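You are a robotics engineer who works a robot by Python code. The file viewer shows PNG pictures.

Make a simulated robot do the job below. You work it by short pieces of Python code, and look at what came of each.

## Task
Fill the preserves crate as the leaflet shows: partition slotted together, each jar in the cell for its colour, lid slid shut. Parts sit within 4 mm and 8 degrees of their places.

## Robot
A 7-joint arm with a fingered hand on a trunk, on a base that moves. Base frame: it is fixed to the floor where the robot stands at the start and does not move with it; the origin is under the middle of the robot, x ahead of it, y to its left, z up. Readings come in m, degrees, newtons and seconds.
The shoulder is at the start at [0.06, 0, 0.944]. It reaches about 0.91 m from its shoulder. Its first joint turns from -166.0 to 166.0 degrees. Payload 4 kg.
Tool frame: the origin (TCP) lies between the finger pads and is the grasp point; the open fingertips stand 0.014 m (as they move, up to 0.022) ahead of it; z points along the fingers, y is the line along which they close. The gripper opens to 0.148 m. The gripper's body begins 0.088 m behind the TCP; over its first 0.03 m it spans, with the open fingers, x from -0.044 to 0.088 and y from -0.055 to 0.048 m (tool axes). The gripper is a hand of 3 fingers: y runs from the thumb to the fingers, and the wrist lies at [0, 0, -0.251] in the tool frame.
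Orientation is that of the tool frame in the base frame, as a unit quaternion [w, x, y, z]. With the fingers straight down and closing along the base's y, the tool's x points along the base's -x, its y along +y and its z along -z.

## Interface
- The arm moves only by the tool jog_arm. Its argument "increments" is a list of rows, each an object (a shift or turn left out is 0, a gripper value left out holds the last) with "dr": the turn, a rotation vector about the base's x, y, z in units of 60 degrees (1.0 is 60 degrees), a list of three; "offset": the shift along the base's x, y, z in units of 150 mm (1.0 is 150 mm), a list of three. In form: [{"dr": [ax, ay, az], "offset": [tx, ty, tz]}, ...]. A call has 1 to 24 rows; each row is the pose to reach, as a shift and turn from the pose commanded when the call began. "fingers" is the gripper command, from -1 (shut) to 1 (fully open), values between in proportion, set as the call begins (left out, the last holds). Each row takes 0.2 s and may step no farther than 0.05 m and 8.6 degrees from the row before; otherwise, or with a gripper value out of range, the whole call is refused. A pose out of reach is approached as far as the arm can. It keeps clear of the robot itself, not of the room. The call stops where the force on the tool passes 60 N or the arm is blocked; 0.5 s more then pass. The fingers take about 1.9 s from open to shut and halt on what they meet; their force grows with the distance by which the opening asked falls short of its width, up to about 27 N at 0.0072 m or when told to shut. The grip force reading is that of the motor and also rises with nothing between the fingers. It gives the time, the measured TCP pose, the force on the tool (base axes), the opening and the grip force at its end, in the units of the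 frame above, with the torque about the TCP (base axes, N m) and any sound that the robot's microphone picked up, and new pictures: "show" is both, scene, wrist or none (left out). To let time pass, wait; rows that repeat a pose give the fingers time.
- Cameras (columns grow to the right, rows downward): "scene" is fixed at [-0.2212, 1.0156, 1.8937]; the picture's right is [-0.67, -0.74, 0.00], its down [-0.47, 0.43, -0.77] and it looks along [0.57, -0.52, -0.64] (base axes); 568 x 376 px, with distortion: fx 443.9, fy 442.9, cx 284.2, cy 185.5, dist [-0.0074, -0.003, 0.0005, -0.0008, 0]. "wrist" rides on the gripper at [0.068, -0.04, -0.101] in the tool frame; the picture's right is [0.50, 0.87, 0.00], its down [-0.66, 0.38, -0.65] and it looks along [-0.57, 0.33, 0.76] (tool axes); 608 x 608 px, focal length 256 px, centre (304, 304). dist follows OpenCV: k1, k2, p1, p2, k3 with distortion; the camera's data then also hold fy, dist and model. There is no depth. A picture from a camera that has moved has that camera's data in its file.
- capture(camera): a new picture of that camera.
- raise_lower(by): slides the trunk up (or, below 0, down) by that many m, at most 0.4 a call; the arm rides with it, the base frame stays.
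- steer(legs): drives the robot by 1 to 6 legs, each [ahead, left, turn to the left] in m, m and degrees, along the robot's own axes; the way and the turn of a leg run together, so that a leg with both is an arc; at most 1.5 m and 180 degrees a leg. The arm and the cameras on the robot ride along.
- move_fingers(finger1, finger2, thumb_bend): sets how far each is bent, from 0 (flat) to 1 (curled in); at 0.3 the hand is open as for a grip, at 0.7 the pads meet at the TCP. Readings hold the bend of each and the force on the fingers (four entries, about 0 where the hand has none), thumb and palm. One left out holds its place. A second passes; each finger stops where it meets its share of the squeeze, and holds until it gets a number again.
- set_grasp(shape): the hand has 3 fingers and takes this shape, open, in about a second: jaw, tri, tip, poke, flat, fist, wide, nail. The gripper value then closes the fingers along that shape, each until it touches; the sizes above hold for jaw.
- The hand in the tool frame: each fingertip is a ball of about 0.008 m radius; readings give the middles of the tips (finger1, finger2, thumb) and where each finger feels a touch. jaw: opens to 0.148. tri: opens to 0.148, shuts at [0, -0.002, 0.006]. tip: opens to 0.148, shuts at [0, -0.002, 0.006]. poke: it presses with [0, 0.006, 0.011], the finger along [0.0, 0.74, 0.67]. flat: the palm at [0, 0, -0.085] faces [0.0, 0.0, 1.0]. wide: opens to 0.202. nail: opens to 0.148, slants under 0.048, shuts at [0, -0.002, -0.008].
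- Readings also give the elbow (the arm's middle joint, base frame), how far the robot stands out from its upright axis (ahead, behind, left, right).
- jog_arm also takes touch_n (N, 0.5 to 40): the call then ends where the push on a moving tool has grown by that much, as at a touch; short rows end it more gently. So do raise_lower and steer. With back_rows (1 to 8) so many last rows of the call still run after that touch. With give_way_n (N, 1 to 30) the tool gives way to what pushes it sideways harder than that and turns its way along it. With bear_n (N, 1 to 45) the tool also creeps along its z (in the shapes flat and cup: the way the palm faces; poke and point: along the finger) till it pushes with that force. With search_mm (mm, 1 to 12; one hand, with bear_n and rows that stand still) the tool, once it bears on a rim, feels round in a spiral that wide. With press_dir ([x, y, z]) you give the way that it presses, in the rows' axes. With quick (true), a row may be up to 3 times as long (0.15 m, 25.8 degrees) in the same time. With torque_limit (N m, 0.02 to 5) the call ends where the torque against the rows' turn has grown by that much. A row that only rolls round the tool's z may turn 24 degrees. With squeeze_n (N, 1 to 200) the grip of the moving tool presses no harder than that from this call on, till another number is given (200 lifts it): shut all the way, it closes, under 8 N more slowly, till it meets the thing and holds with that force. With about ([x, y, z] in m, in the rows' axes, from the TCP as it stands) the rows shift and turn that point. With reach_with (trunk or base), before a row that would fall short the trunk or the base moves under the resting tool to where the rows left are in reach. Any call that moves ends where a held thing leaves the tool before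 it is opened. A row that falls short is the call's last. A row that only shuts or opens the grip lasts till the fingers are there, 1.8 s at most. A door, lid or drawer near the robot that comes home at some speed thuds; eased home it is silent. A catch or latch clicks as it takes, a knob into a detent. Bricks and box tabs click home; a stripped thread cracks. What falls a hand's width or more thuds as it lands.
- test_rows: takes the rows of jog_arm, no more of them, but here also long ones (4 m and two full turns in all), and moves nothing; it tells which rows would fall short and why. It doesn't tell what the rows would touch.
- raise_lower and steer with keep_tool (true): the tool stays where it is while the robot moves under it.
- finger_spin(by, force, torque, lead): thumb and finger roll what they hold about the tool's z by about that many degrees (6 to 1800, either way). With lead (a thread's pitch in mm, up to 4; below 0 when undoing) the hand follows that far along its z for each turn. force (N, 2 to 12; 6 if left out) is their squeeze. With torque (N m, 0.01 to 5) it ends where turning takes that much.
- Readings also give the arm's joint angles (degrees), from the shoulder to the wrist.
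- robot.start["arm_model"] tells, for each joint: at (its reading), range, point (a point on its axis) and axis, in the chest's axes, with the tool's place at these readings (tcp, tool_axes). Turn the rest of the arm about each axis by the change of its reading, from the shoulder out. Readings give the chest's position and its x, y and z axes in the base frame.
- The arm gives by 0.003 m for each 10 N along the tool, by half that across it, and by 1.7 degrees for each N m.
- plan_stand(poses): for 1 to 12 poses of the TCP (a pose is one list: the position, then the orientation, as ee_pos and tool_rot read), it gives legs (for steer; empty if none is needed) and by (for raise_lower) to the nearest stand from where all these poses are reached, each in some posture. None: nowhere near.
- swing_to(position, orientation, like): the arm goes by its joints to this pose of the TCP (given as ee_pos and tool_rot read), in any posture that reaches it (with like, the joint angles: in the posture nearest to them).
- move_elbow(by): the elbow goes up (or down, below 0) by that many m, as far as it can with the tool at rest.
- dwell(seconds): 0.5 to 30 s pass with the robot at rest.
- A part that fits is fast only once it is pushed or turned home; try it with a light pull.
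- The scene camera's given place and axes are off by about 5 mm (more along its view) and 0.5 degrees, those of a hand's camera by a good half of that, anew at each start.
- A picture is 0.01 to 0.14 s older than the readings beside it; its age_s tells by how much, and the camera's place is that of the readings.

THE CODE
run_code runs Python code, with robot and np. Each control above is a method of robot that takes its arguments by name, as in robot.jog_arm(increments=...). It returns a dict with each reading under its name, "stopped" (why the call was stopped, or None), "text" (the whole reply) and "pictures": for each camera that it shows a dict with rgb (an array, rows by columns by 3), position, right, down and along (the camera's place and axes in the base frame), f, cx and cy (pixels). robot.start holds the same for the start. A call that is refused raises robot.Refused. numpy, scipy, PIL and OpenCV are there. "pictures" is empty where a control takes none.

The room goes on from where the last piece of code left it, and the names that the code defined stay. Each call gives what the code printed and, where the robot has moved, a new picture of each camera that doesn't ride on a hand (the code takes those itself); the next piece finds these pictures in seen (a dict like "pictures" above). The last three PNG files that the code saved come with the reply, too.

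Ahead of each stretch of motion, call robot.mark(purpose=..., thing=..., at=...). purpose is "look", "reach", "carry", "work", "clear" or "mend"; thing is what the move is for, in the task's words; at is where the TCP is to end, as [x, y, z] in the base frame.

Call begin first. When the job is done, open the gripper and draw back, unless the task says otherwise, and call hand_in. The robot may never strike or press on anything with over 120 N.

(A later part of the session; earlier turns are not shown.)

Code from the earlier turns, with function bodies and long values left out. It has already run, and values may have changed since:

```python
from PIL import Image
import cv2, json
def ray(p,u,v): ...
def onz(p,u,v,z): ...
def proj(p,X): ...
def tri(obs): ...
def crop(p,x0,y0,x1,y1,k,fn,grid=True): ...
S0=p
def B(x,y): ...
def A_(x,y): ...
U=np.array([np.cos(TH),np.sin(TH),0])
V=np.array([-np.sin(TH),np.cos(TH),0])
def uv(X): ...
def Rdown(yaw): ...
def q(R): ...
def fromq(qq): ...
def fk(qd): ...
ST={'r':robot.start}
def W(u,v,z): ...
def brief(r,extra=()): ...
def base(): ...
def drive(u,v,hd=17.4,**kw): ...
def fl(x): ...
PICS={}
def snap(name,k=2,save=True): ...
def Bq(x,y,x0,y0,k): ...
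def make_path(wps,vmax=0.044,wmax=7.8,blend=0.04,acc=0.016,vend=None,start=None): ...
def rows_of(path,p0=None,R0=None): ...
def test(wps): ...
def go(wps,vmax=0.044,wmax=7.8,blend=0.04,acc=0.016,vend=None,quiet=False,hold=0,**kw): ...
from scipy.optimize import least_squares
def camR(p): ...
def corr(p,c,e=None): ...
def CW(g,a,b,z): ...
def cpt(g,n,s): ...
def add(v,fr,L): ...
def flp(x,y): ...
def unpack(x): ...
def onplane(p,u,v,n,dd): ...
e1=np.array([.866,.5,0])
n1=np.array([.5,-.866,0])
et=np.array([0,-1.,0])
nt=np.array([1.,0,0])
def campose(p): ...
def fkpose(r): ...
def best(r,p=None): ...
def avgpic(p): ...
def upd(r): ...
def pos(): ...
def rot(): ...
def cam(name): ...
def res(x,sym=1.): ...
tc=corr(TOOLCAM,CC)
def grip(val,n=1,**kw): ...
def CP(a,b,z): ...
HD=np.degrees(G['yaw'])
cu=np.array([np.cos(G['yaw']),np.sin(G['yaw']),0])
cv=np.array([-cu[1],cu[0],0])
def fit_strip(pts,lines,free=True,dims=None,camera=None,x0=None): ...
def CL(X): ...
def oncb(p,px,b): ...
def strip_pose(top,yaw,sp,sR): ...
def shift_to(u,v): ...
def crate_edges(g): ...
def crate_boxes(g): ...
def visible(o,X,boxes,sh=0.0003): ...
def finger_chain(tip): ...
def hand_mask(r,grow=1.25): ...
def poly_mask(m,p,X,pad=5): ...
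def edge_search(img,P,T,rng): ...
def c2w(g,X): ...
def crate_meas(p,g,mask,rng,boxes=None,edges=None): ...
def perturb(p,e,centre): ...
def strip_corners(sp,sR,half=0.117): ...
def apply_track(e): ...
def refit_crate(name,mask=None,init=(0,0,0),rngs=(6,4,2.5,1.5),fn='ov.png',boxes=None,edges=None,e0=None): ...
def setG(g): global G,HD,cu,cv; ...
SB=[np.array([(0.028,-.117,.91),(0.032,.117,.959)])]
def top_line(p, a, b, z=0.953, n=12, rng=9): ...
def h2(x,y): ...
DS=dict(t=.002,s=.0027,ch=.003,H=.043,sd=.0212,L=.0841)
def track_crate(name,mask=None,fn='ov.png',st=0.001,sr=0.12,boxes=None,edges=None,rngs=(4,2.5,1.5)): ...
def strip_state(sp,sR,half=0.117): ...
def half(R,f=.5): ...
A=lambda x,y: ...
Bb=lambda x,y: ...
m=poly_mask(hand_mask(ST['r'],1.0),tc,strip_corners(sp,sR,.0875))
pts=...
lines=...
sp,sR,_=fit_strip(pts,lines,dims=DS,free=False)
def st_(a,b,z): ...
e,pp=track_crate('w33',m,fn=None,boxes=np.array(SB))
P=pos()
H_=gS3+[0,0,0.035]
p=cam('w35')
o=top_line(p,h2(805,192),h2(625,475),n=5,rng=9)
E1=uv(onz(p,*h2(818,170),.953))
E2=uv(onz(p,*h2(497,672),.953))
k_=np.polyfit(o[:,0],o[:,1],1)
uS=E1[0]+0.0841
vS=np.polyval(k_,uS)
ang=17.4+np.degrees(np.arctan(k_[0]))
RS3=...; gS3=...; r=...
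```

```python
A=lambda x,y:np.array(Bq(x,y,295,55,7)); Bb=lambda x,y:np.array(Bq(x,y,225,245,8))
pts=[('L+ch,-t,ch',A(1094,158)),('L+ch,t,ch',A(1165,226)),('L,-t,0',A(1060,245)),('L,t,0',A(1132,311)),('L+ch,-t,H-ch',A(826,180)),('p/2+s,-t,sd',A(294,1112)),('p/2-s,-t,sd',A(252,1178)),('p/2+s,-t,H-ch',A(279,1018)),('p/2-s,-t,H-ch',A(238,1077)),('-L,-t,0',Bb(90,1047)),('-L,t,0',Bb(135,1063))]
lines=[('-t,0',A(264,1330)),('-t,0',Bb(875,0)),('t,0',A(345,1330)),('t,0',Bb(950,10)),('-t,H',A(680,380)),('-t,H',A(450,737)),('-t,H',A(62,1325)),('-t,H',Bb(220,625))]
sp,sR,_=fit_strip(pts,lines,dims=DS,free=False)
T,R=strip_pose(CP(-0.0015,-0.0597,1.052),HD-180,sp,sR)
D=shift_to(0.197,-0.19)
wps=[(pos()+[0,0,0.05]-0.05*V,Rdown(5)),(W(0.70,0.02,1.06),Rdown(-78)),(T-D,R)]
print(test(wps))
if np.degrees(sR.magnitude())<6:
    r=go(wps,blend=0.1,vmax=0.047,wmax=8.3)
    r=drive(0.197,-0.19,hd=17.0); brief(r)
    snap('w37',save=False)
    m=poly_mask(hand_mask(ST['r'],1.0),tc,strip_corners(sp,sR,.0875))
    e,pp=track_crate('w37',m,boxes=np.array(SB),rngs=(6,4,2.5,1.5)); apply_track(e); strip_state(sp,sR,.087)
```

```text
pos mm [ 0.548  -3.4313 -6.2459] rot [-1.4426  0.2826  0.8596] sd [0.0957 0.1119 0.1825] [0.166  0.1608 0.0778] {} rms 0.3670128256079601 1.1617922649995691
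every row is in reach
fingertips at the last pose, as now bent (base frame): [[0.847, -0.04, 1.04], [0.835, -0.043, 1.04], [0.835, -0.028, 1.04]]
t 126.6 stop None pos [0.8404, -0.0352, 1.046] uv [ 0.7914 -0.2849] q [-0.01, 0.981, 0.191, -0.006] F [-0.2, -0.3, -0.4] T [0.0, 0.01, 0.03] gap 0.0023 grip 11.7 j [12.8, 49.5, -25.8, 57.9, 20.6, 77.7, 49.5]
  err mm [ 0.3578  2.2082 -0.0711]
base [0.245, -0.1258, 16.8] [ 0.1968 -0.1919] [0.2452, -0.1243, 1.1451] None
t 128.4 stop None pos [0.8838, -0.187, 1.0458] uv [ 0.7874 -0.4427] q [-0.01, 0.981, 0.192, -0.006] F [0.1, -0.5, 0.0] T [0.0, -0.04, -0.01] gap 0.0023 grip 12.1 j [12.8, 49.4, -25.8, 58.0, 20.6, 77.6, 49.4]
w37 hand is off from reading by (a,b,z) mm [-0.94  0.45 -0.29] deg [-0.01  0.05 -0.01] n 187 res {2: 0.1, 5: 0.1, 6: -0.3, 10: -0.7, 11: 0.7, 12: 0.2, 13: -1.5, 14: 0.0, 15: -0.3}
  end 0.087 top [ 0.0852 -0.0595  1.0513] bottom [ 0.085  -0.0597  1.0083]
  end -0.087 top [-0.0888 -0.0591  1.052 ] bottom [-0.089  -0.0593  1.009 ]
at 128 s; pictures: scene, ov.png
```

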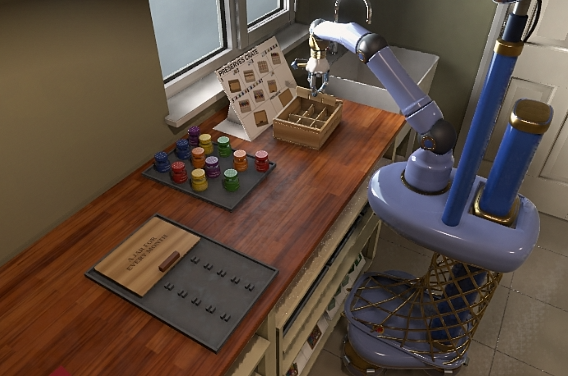

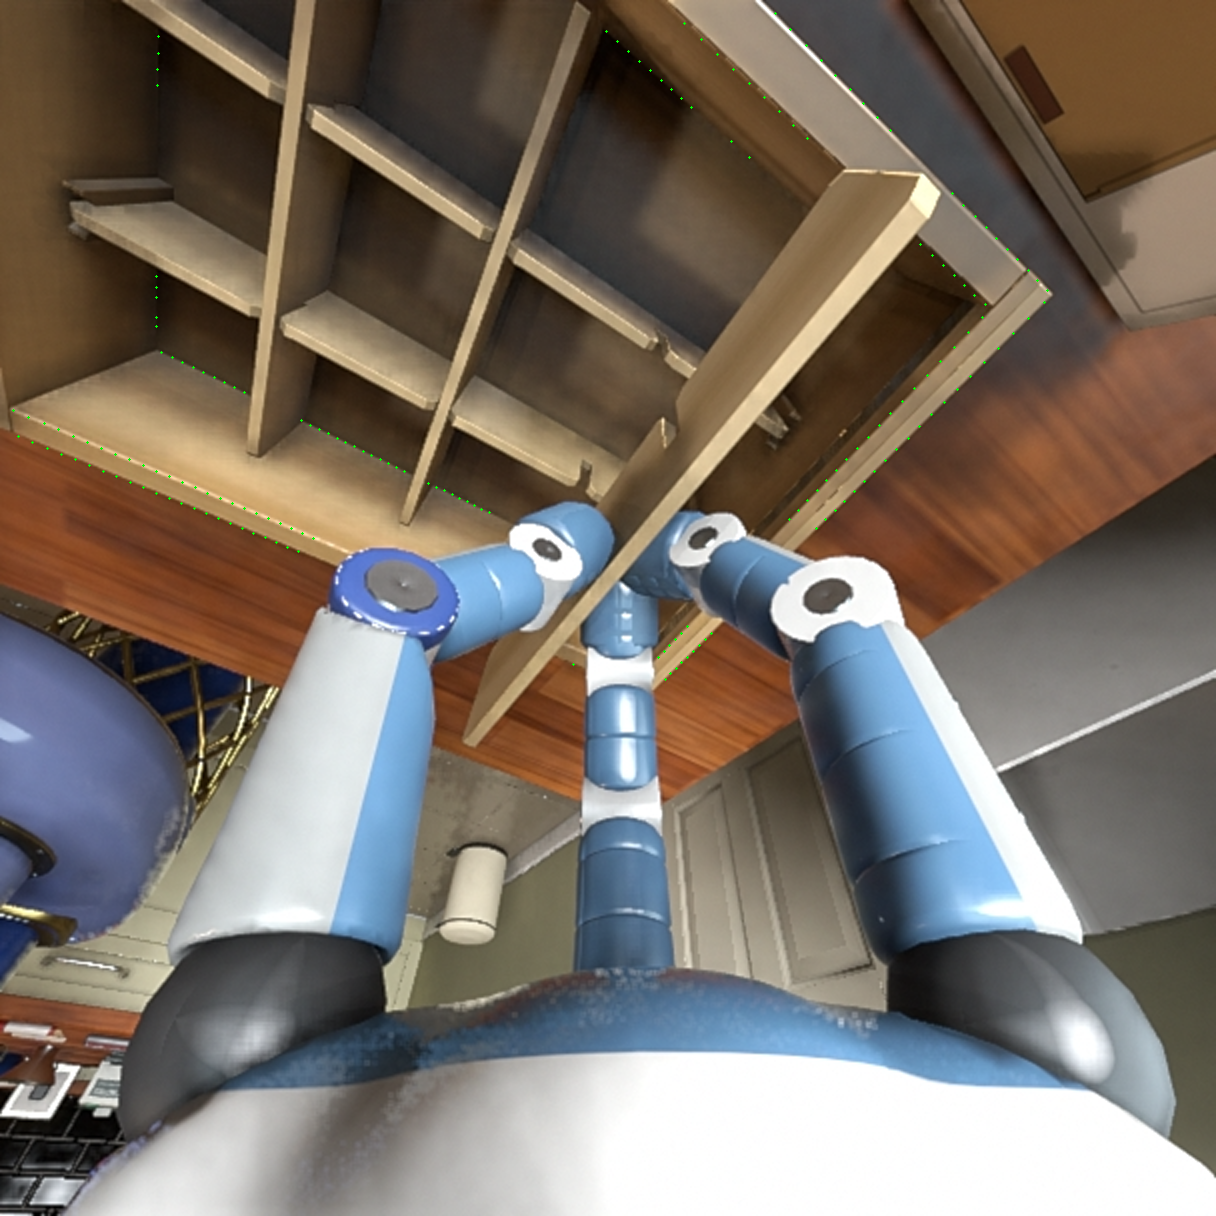

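```python
def st_(a,b,z): return strip_pose(CP(a,b,z),HD-180,sp,sR)
r=go([st_(-0.002,-0.0597,1.046),st_(-0.002,-0.0597,1.034),st_(-0.0003,-0.0597,1.029),st_(-0.0003,-0.0597,0.955)],vmax=0.0048,acc=0.003,blend=0.002,touch_n=4)
print(r['finger forces'],r.get('touch'))
snap('w38')
e,pp=track_crate('w38',m,fn=None,boxes=np.array(SB)); apply_track(e); strip_state(sp,sR,.087)
```

```text
t 132.7 stop stopped in row 19: the force on the tool changed by as much as was asked; the commanded pose now lies on the row's line, as far along as the tool got pos [0.8866, -0.1873, 0.9674] uv [ 0.79   -0.4439] q [-0.013, 0.981, 0.192, -0.003] F [-0.6, 0.0, -0.6] T [0.0, 0.06, 0.04] gap 0.0031 grip 11.5 j [13.0, 53.8, -24.1, 63.6, 22.2, 67.7, 47.8]
  err mm [ 0.8304 -0.2514 19.66  ]
[0.0, 15.4, 0.1, 0.1, 14.4, 0.0] [None, [-0.0041, 0.0008, 0.0051], [-0.0007, -0.007, 0.0063]]
w38 hand is off from reading by (a,b,z) mm [-0.38  0.6  -0.06] deg [-0.09  0.11  0.  ] n 148 res {5: 0.2, 6: -0.2, 7: -0.4, 10: -0.5, 11: 0.5, 12: -0.1, 13: 0.3, 14: 0.3, 15: -0.4}
  end 0.087 top [ 0.087  -0.0598  0.9746] bottom [ 0.087  -0.0598  0.9316]
  end -0.087 top [-0.087  -0.0595  0.9746] bottom [-0.087  -0.0595  0.9316]
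at 133 s; pictures: scene, w38.png
```

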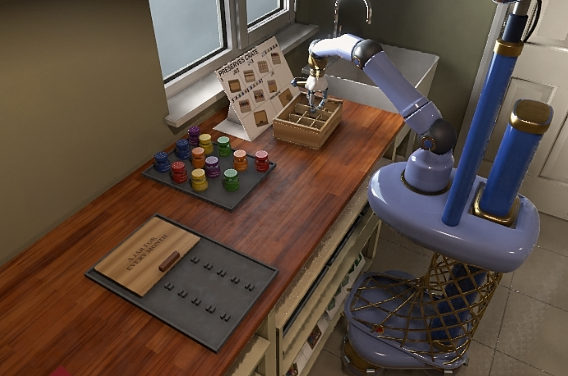

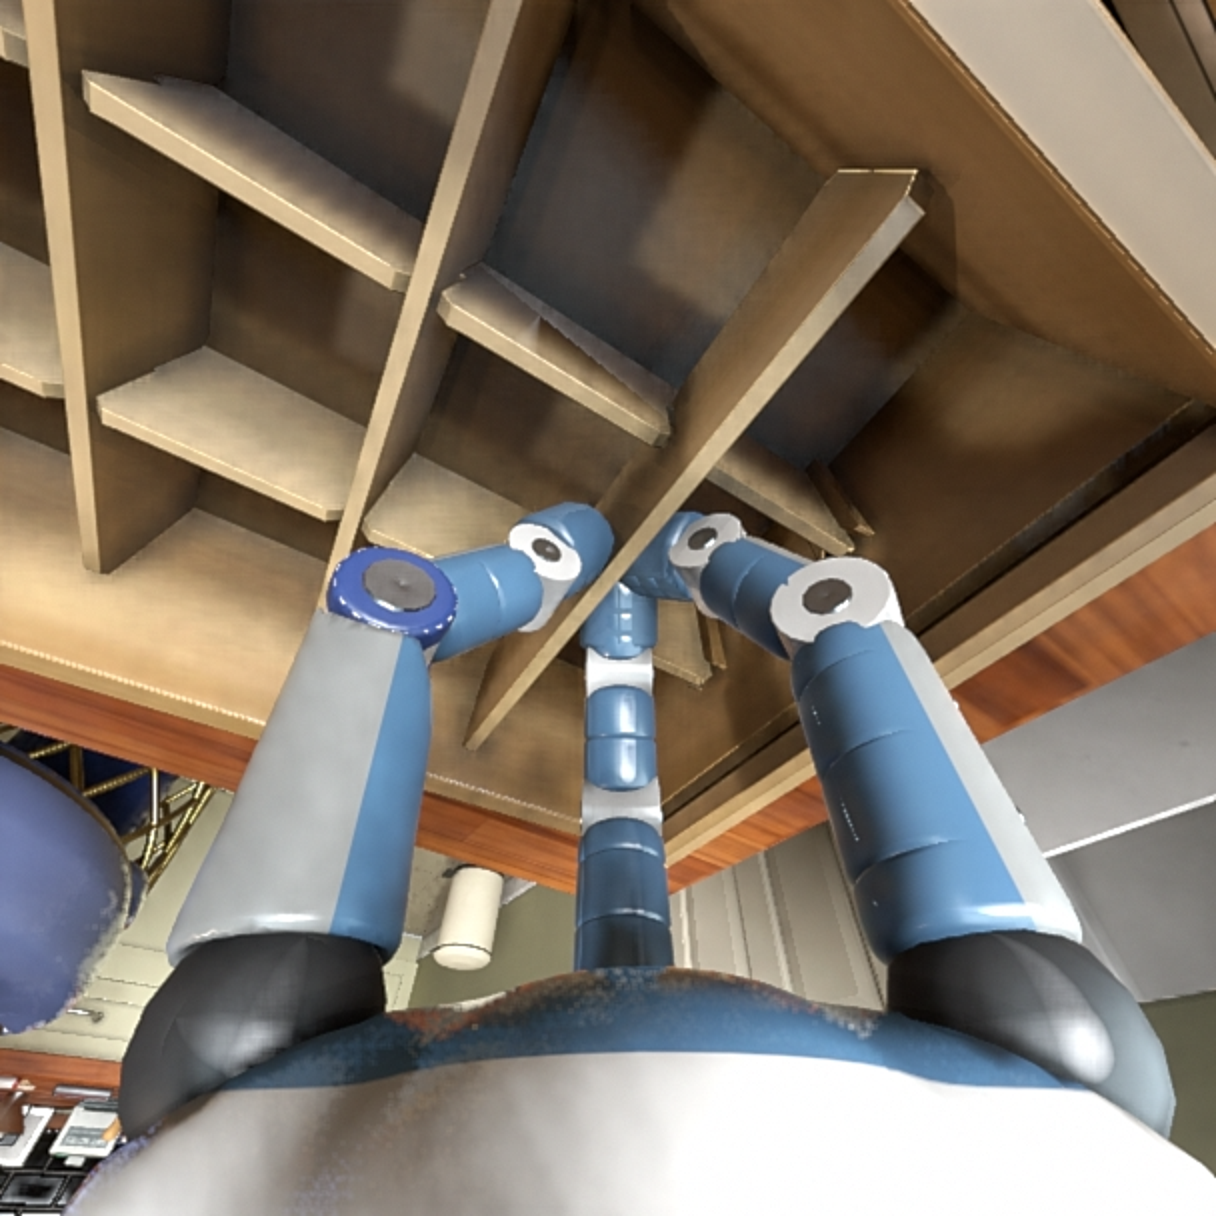

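```python
r=go([(pos()+[0,0,-0.020],None)],vmax=0.004,acc=0.003,touch_n=6)
print(r['finger forces'],r.get('touch'))
snap('w39')
e,pp=track_crate('w39',m,fn=None,boxes=np.array(SB)); apply_track(e); strip_state(sp,sR,.087)
```

```text
t 134.4 stop None pos [0.8855, -0.1868, 0.9519] uv [ 0.7891 -0.4431] q [-0.013, 0.981, 0.192, -0.003] F [0.8, -1.0, 3.2] T [0.03, 0.04, 0.02] gap 0.0024 grip 12.2 j [13.1, 55.0, -23.6, 64.6, 22.5, 65.5, 47.4]
  err mm [ 0.2126 -0.2674  3.0251]
[0.0, 16.6, 0.0, 0.0, 14.7, 0.0] [None, [-0.0044, 0.0007, 0.0053], [0.0001, -0.0042, 0.006]]
w39 hand is off from reading by (a,b,z) mm [-0.44  0.48 -0.41] deg [-0.07  0.1   0.  ] n 111 res {5: 0.2, 6: -0.2, 7: -0.2, 10: -0.4, 11: 0.4, 13: 0.2, 14: 0.3, 15: -0.7}
  end 0.087 top [ 0.0867 -0.0597  0.9573] bottom [ 0.0867 -0.0597  0.9143]
  end -0.087 top [-0.0873 -0.0593  0.9571] bottom [-0.0873 -0.0593  0.9141]
at 134 s; pictures: scene, w39.png
```

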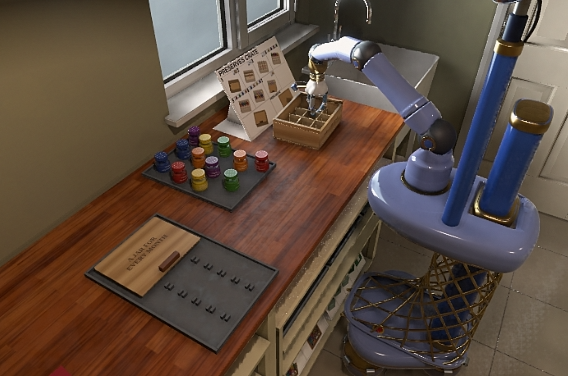

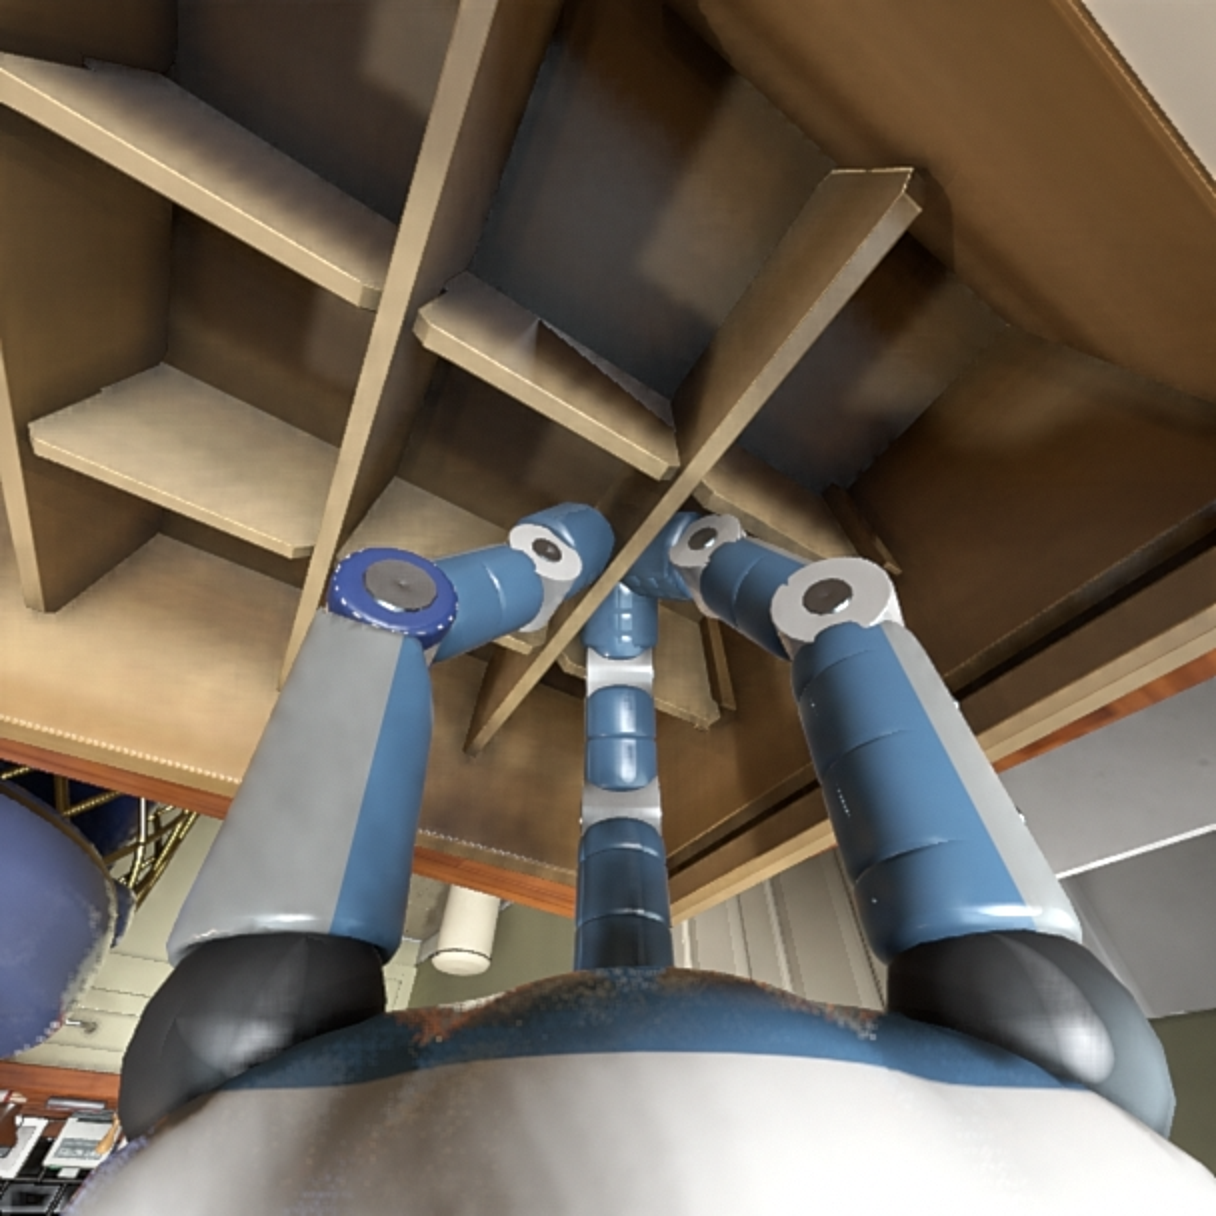

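```python
upd(ST['r'])
crop(PICS['w4'],300,260,490,435,7,'a.png')
crop(PICS['w31'],480,330,608,470,8,'b.png')
crop(PICS['w1'],275,255,435,385,8,'c.png')
```

```text
at 134 s; pictures: a.png, b.png, c.png
```

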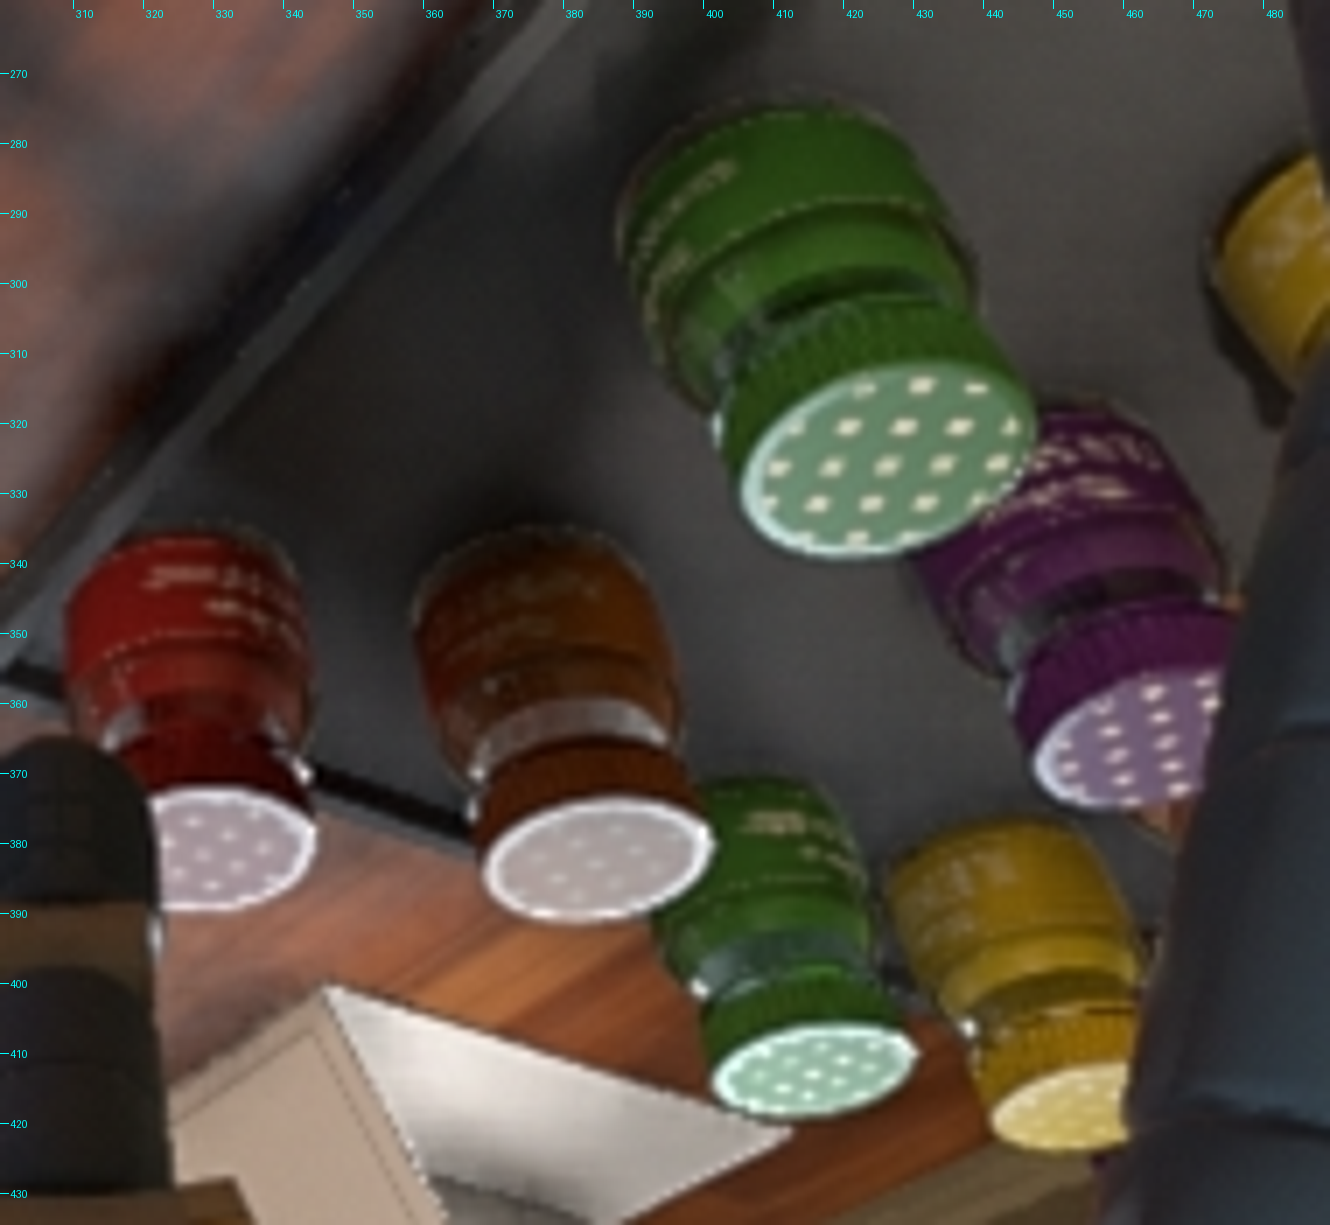

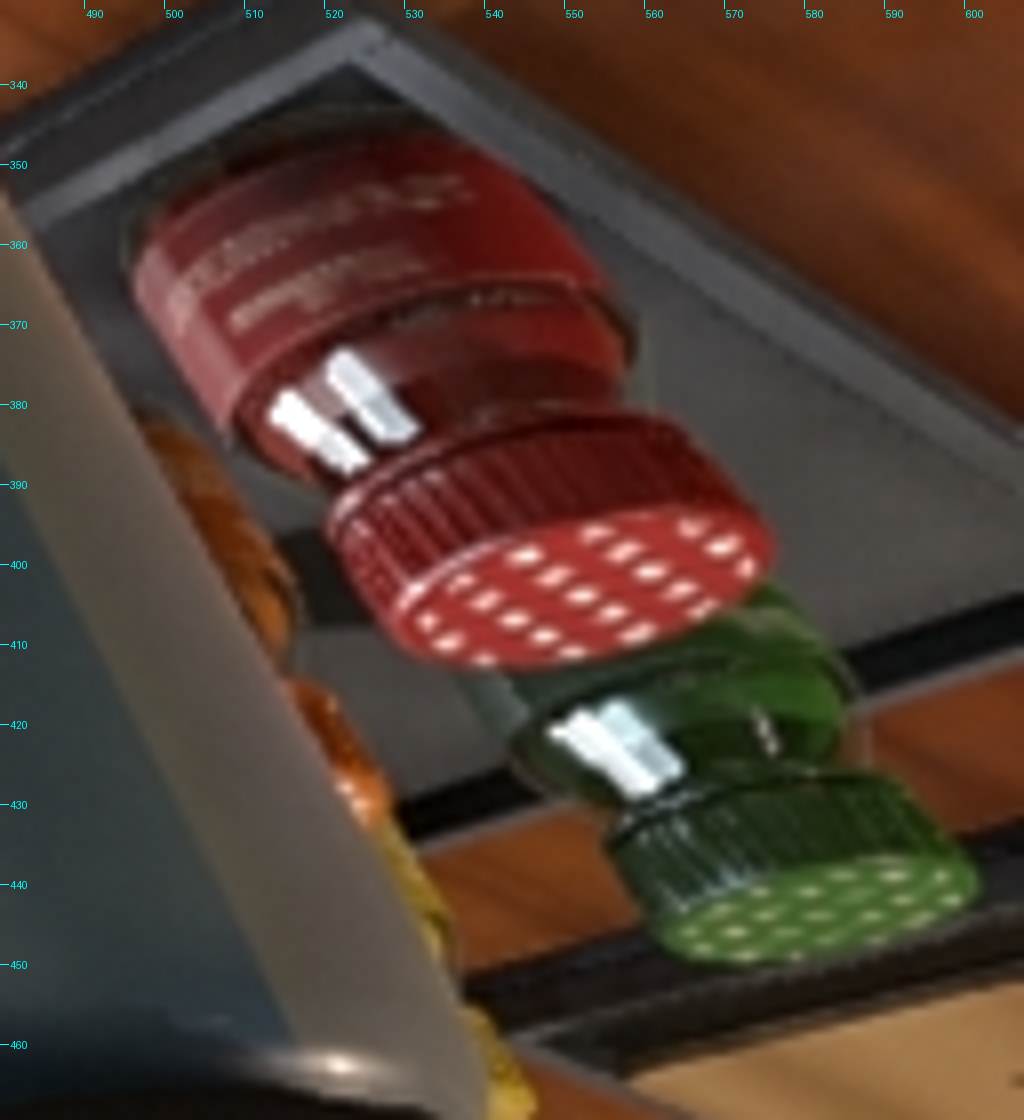

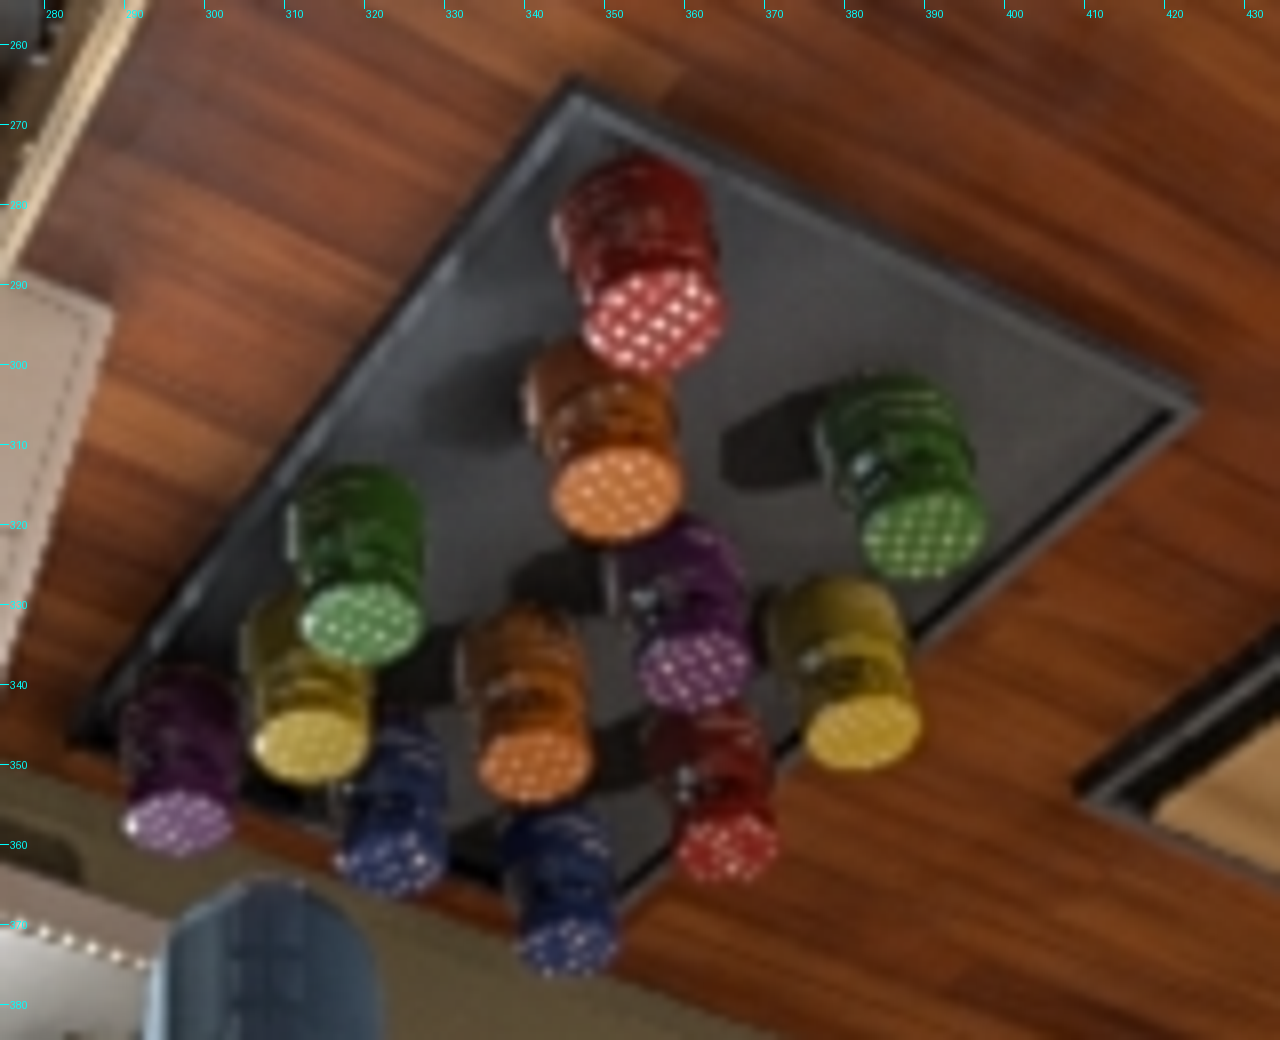

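```python
p1=cam('w1');p4=cam('w4');p5=cam('w5');p31=cam('w31');p24=cam('w24');p30=cam('w30')
c1=lambda x,y:Bq(x,y,275,255,8); c4=lambda x,y:Bq(x,y,300,260,7); c31=lambda x,y:Bq(x,y,480,330,8)
OBS={'red1':[(p1,*c1(654,322)),(p4,*c4(205,850)),(p31,*c31(585,587)),(p5,*h2(476,915))],
'orange2':[(p1,*c1(617,494)),(p4,*c4(598,860)),(p5,*h2(549,917))],
'green2':[(p1,*c1(924,534)),(p4,*c4(890,460)),(p31,*c31(820,911)),(p5,*h2(563,873))],
'green1':[(p1,*c1(362,623)),(p4,*c4(815,1071)),(p24,*h2(767,858))],
'yellow1':[(p1,*c1(311,746)),(p24,*h2(723,894)),(p30,*h2(790,902))],
'purple1':[(p1,*c1(179,824)),(p30,*h2(719,923)),(p5,*h2(707,960))],
'purple2':[(p1,*c1(695,671)),(p4,*c4(1150,740))],
'yellow2':[(p1,*c1(863,733)),(p5,*h2(682,874))],
'orange1':[(p1,*c1(535,766)),(p5,*h2(690,921))],
'red2':[(p1,*c1(727,848)),(p5,*h2(756,890))],
'blue1':[(p1,*c1(391,863)),(p5,*h2(741,939)),(p24,*h2(744,929))],
'blue2':[(p1,*c1(568,946)),(p5,*h2(813,912)),(p24,*h2(809,952))]}
JP={}
for k,o in OBS.items():
    X,e_=tri(o); JP[k]=X; print(k,uv(X),round(X[2],4),e_)
ZT=np.median([X[2] for X in JP.values()])
# cap radius from green2 outline in w4
ring=[(742,492),(780,415),(850,378),(935,362),(1005,382),(1038,430),(1000,503),(930,545),(850,557),(775,540)]
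Q=np.array([onz(p4,*c4(*a),ZT)[:2] for a in ring]); so=least_squares(lambda x:np.linalg.norm(Q-x[:2],axis=1)-x[2],np.r_[Q.mean(0),.02]); print(so.x,uv(so.x),so.fun)
def circ(c,z,r_,n=60): t=np.linspace(0,2*np.pi,n); return np.stack([c[0]+r_*np.cos(t),c[1]+r_*np.sin(t),np.full(n,z)],1)
def overlay(p,curves,x0,y0,x1,y1,k,fn):
    im=np.array(crop(p,x0,y0,x1,y1,k,fn))
    for C in curves:
        for a in proj(p,C): cv2.circle(im,(int((a[0]-x0+.5)*k),int((a[1]-y0+.5)*k)),1,(0,255,255),-1)
    Image.fromarray(im).save(fn)
cg=so.x[:2]; rc=so.x[2]
overlay(p4,[circ(cg,ZT,rc),circ(cg,ZT-.013,rc),circ(cg,.910,.024),circ(cg,.943,.024)],375,260,465,350,12,'a.png')
cr=JP['red1']
overlay(p31,[circ(cr,ZT,rc),circ(cr,ZT-.013,rc),circ(cr,.910,.024),circ(cr,.943,.024)],485,330,590,425,11,'b.png')
```

```text
red1 [ 0.8018 -0.0466] 0.9765 [0.001, 0.0005, 0.0014, 0.0005]
orange2 [ 0.8713 -0.0112] 0.9768 [0.0002, 0.0004, 0.0003]
green2 [0.8334 0.0979] 0.977 [0.0012, 0.0008, 0.0008, 0.0004]
green1 [ 0.9746 -0.0539] 0.9757 [0.0008, 0.0006, 0.0005]
yellow1 [ 1.0491 -0.0307] 0.9717 [0.0, 0.0005, 0.0005]
purple1 [ 1.1141 -0.056 ] 0.9757 [0.0009, 0.0003, 0.0009]
purple2 [0.9316 0.07  ] 0.9775 [0.0003, 0.0003]
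yellow2 [0.929  0.1512] 0.9774 [0.0005, 0.0005]
orange1 [1.0103 0.0509] 0.9763 [0.0001, 0.0001]
red2 [1.0158 0.1528] 0.976 [0.0003, 0.0003]
blue1 [1.0939 0.0344] 0.9761 [0.0009, 0.001, 0.0014]
blue2 [1.1079 0.136 ] 0.975 [0.0011, 0.0008, 0.0013]
[0.7687 0.3423 0.0221] [0.8358 0.0967] [-0.      0.0007 -0.0001 -0.0001 -0.0005  0.      0.0003  0.0005 -0.0005
 -0.0004]
at 134 s; pictures: a.png, b.png
```

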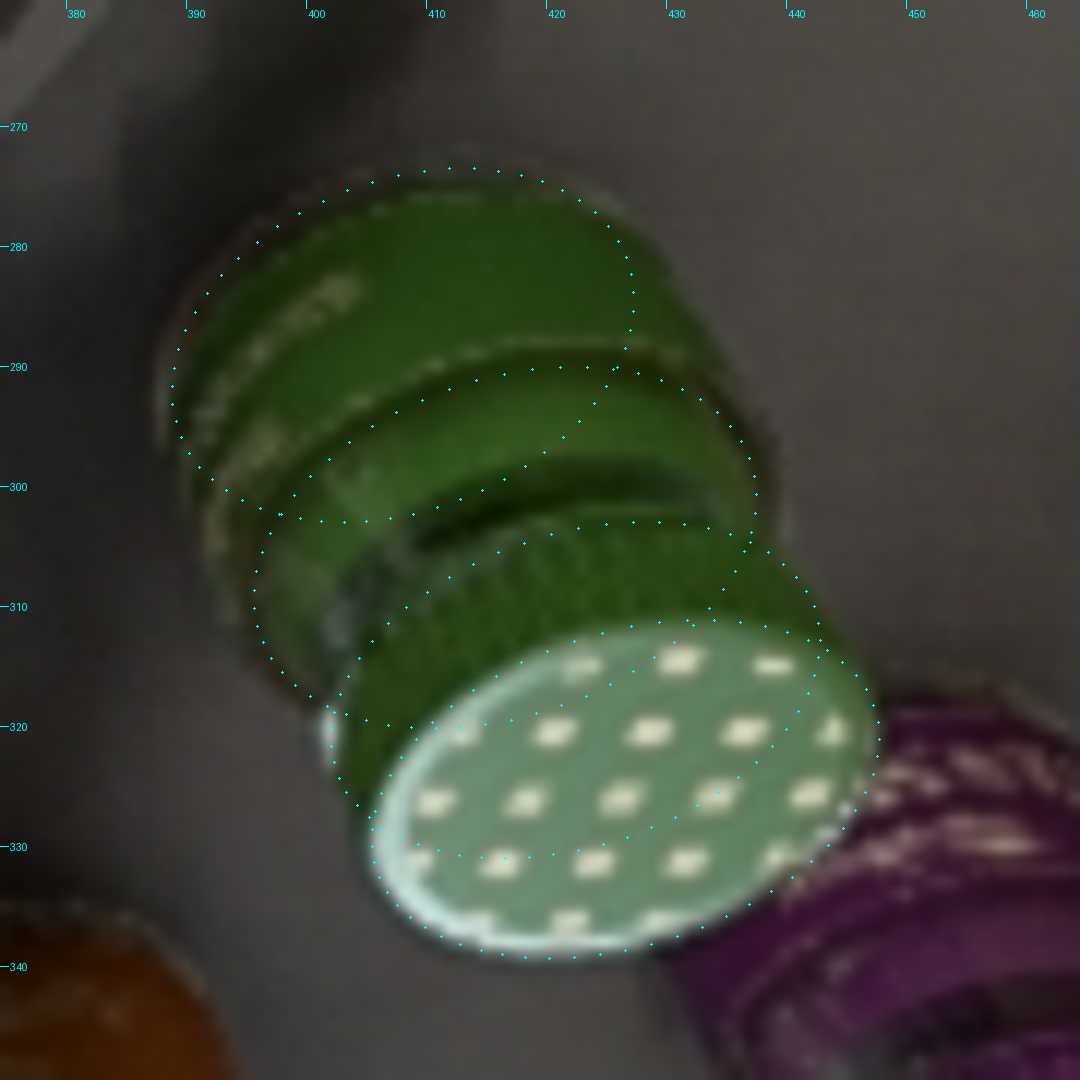

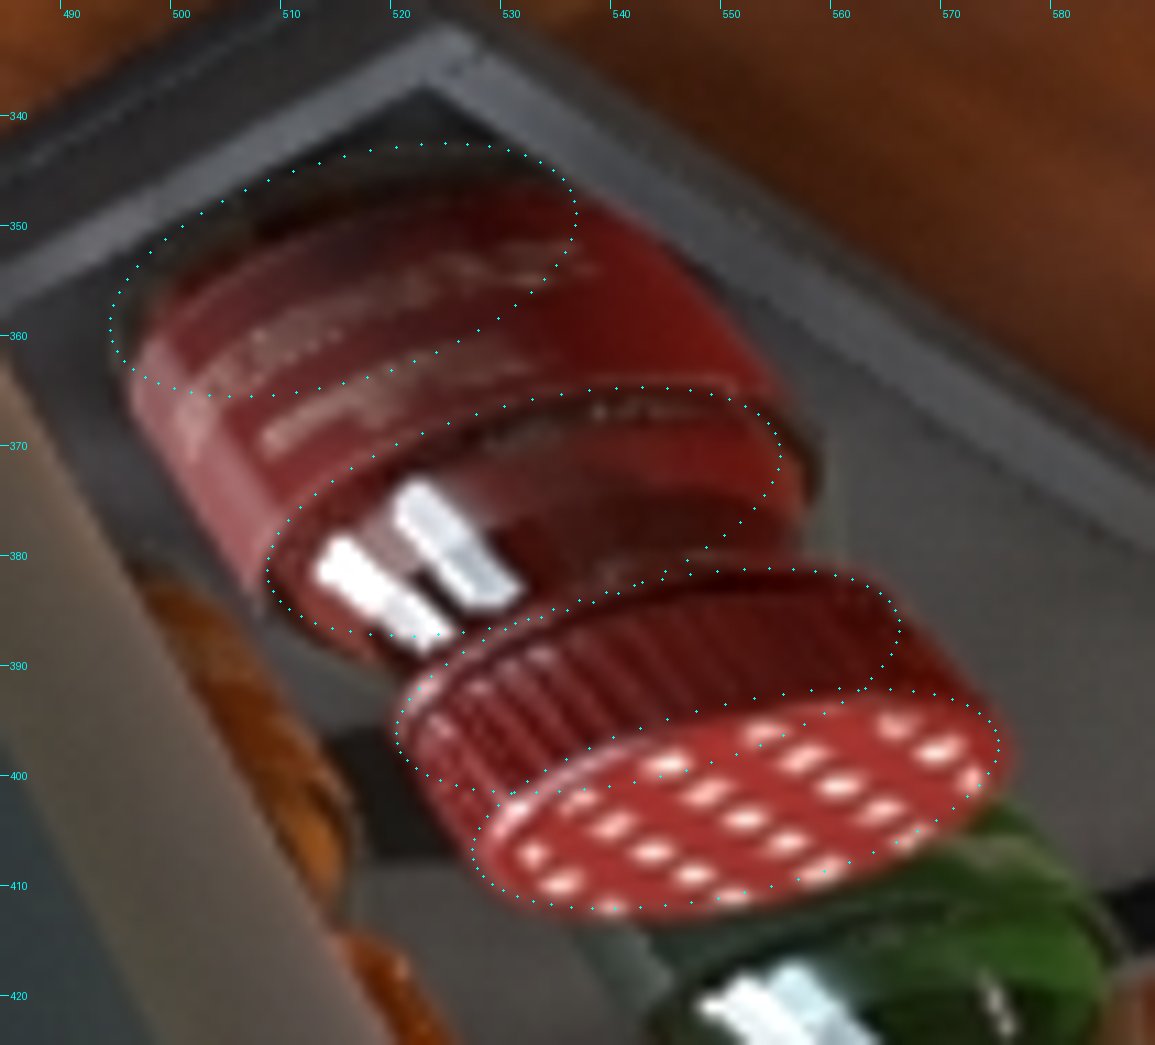

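```python
for nm_,pt,e_,n_ in [('r.018 f1 d',(750,512),e1,n1),('r.018 f1 m',(884,577),e1,n1),('r.018 th d',(511,536),et,nt),('r.018 th m',(351,571),et,nt),
  ('r.022 f1 d',(769,503),e1,n1),('r.022 f1 m',(908,571),e1,n1),('r.022 th d',(497,530),et,nt),('r.022 th m',(332,568),et,nt),
  ('r.007 f1 d',(702,537),e1,n1),('r.007 f1 m',(826,595),e1,n1),('r.011 th d',(541,548),et,nt),('r.011 th m',(390,583),et,nt)]:
    X=onplane(tc,*h2(*pt),n_,0.009); print(nm_,round(float(X@e_),4),round(float(X[2]),4))
crop(PICS['w1'],240,340,320,420,10,'a.png'); crop(S0,150,90,230,140,12,'b.png')
acc=set()
for vv in [-0.35,-0.2,-0.05,0.1,0.25]:
  for uu in [0.96,0.945,0.93,0.915]:
    X=uu*U+vv*V
    r=robot.plan_stand(poses=[[float(X[0]),float(X[1]),0.96]+q(Rdown(-60))]); 
    if r.get('legs') is not None:
        print(uu,vv,r['text'].replace('\n',' ')); break
```

```text
r.018 f1 d 0.0346 -0.0134
r.018 f1 m 0.0482 -0.0437
r.018 th d 0.03 -0.0183
r.018 th m 0.0508 -0.0436
r.022 f1 d 0.0385 -0.0134
r.022 f1 m 0.0513 -0.0443
r.022 th d 0.0329 -0.0184
r.022 th m 0.053 -0.0444
r.007 f1 d 0.0242 -0.0143
r.007 f1 m 0.0402 -0.0428
r.011 th d 0.0237 -0.0178
r.011 th m 0.0454 -0.043
at 134 s; pictures: scene, a.png, b.png
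```

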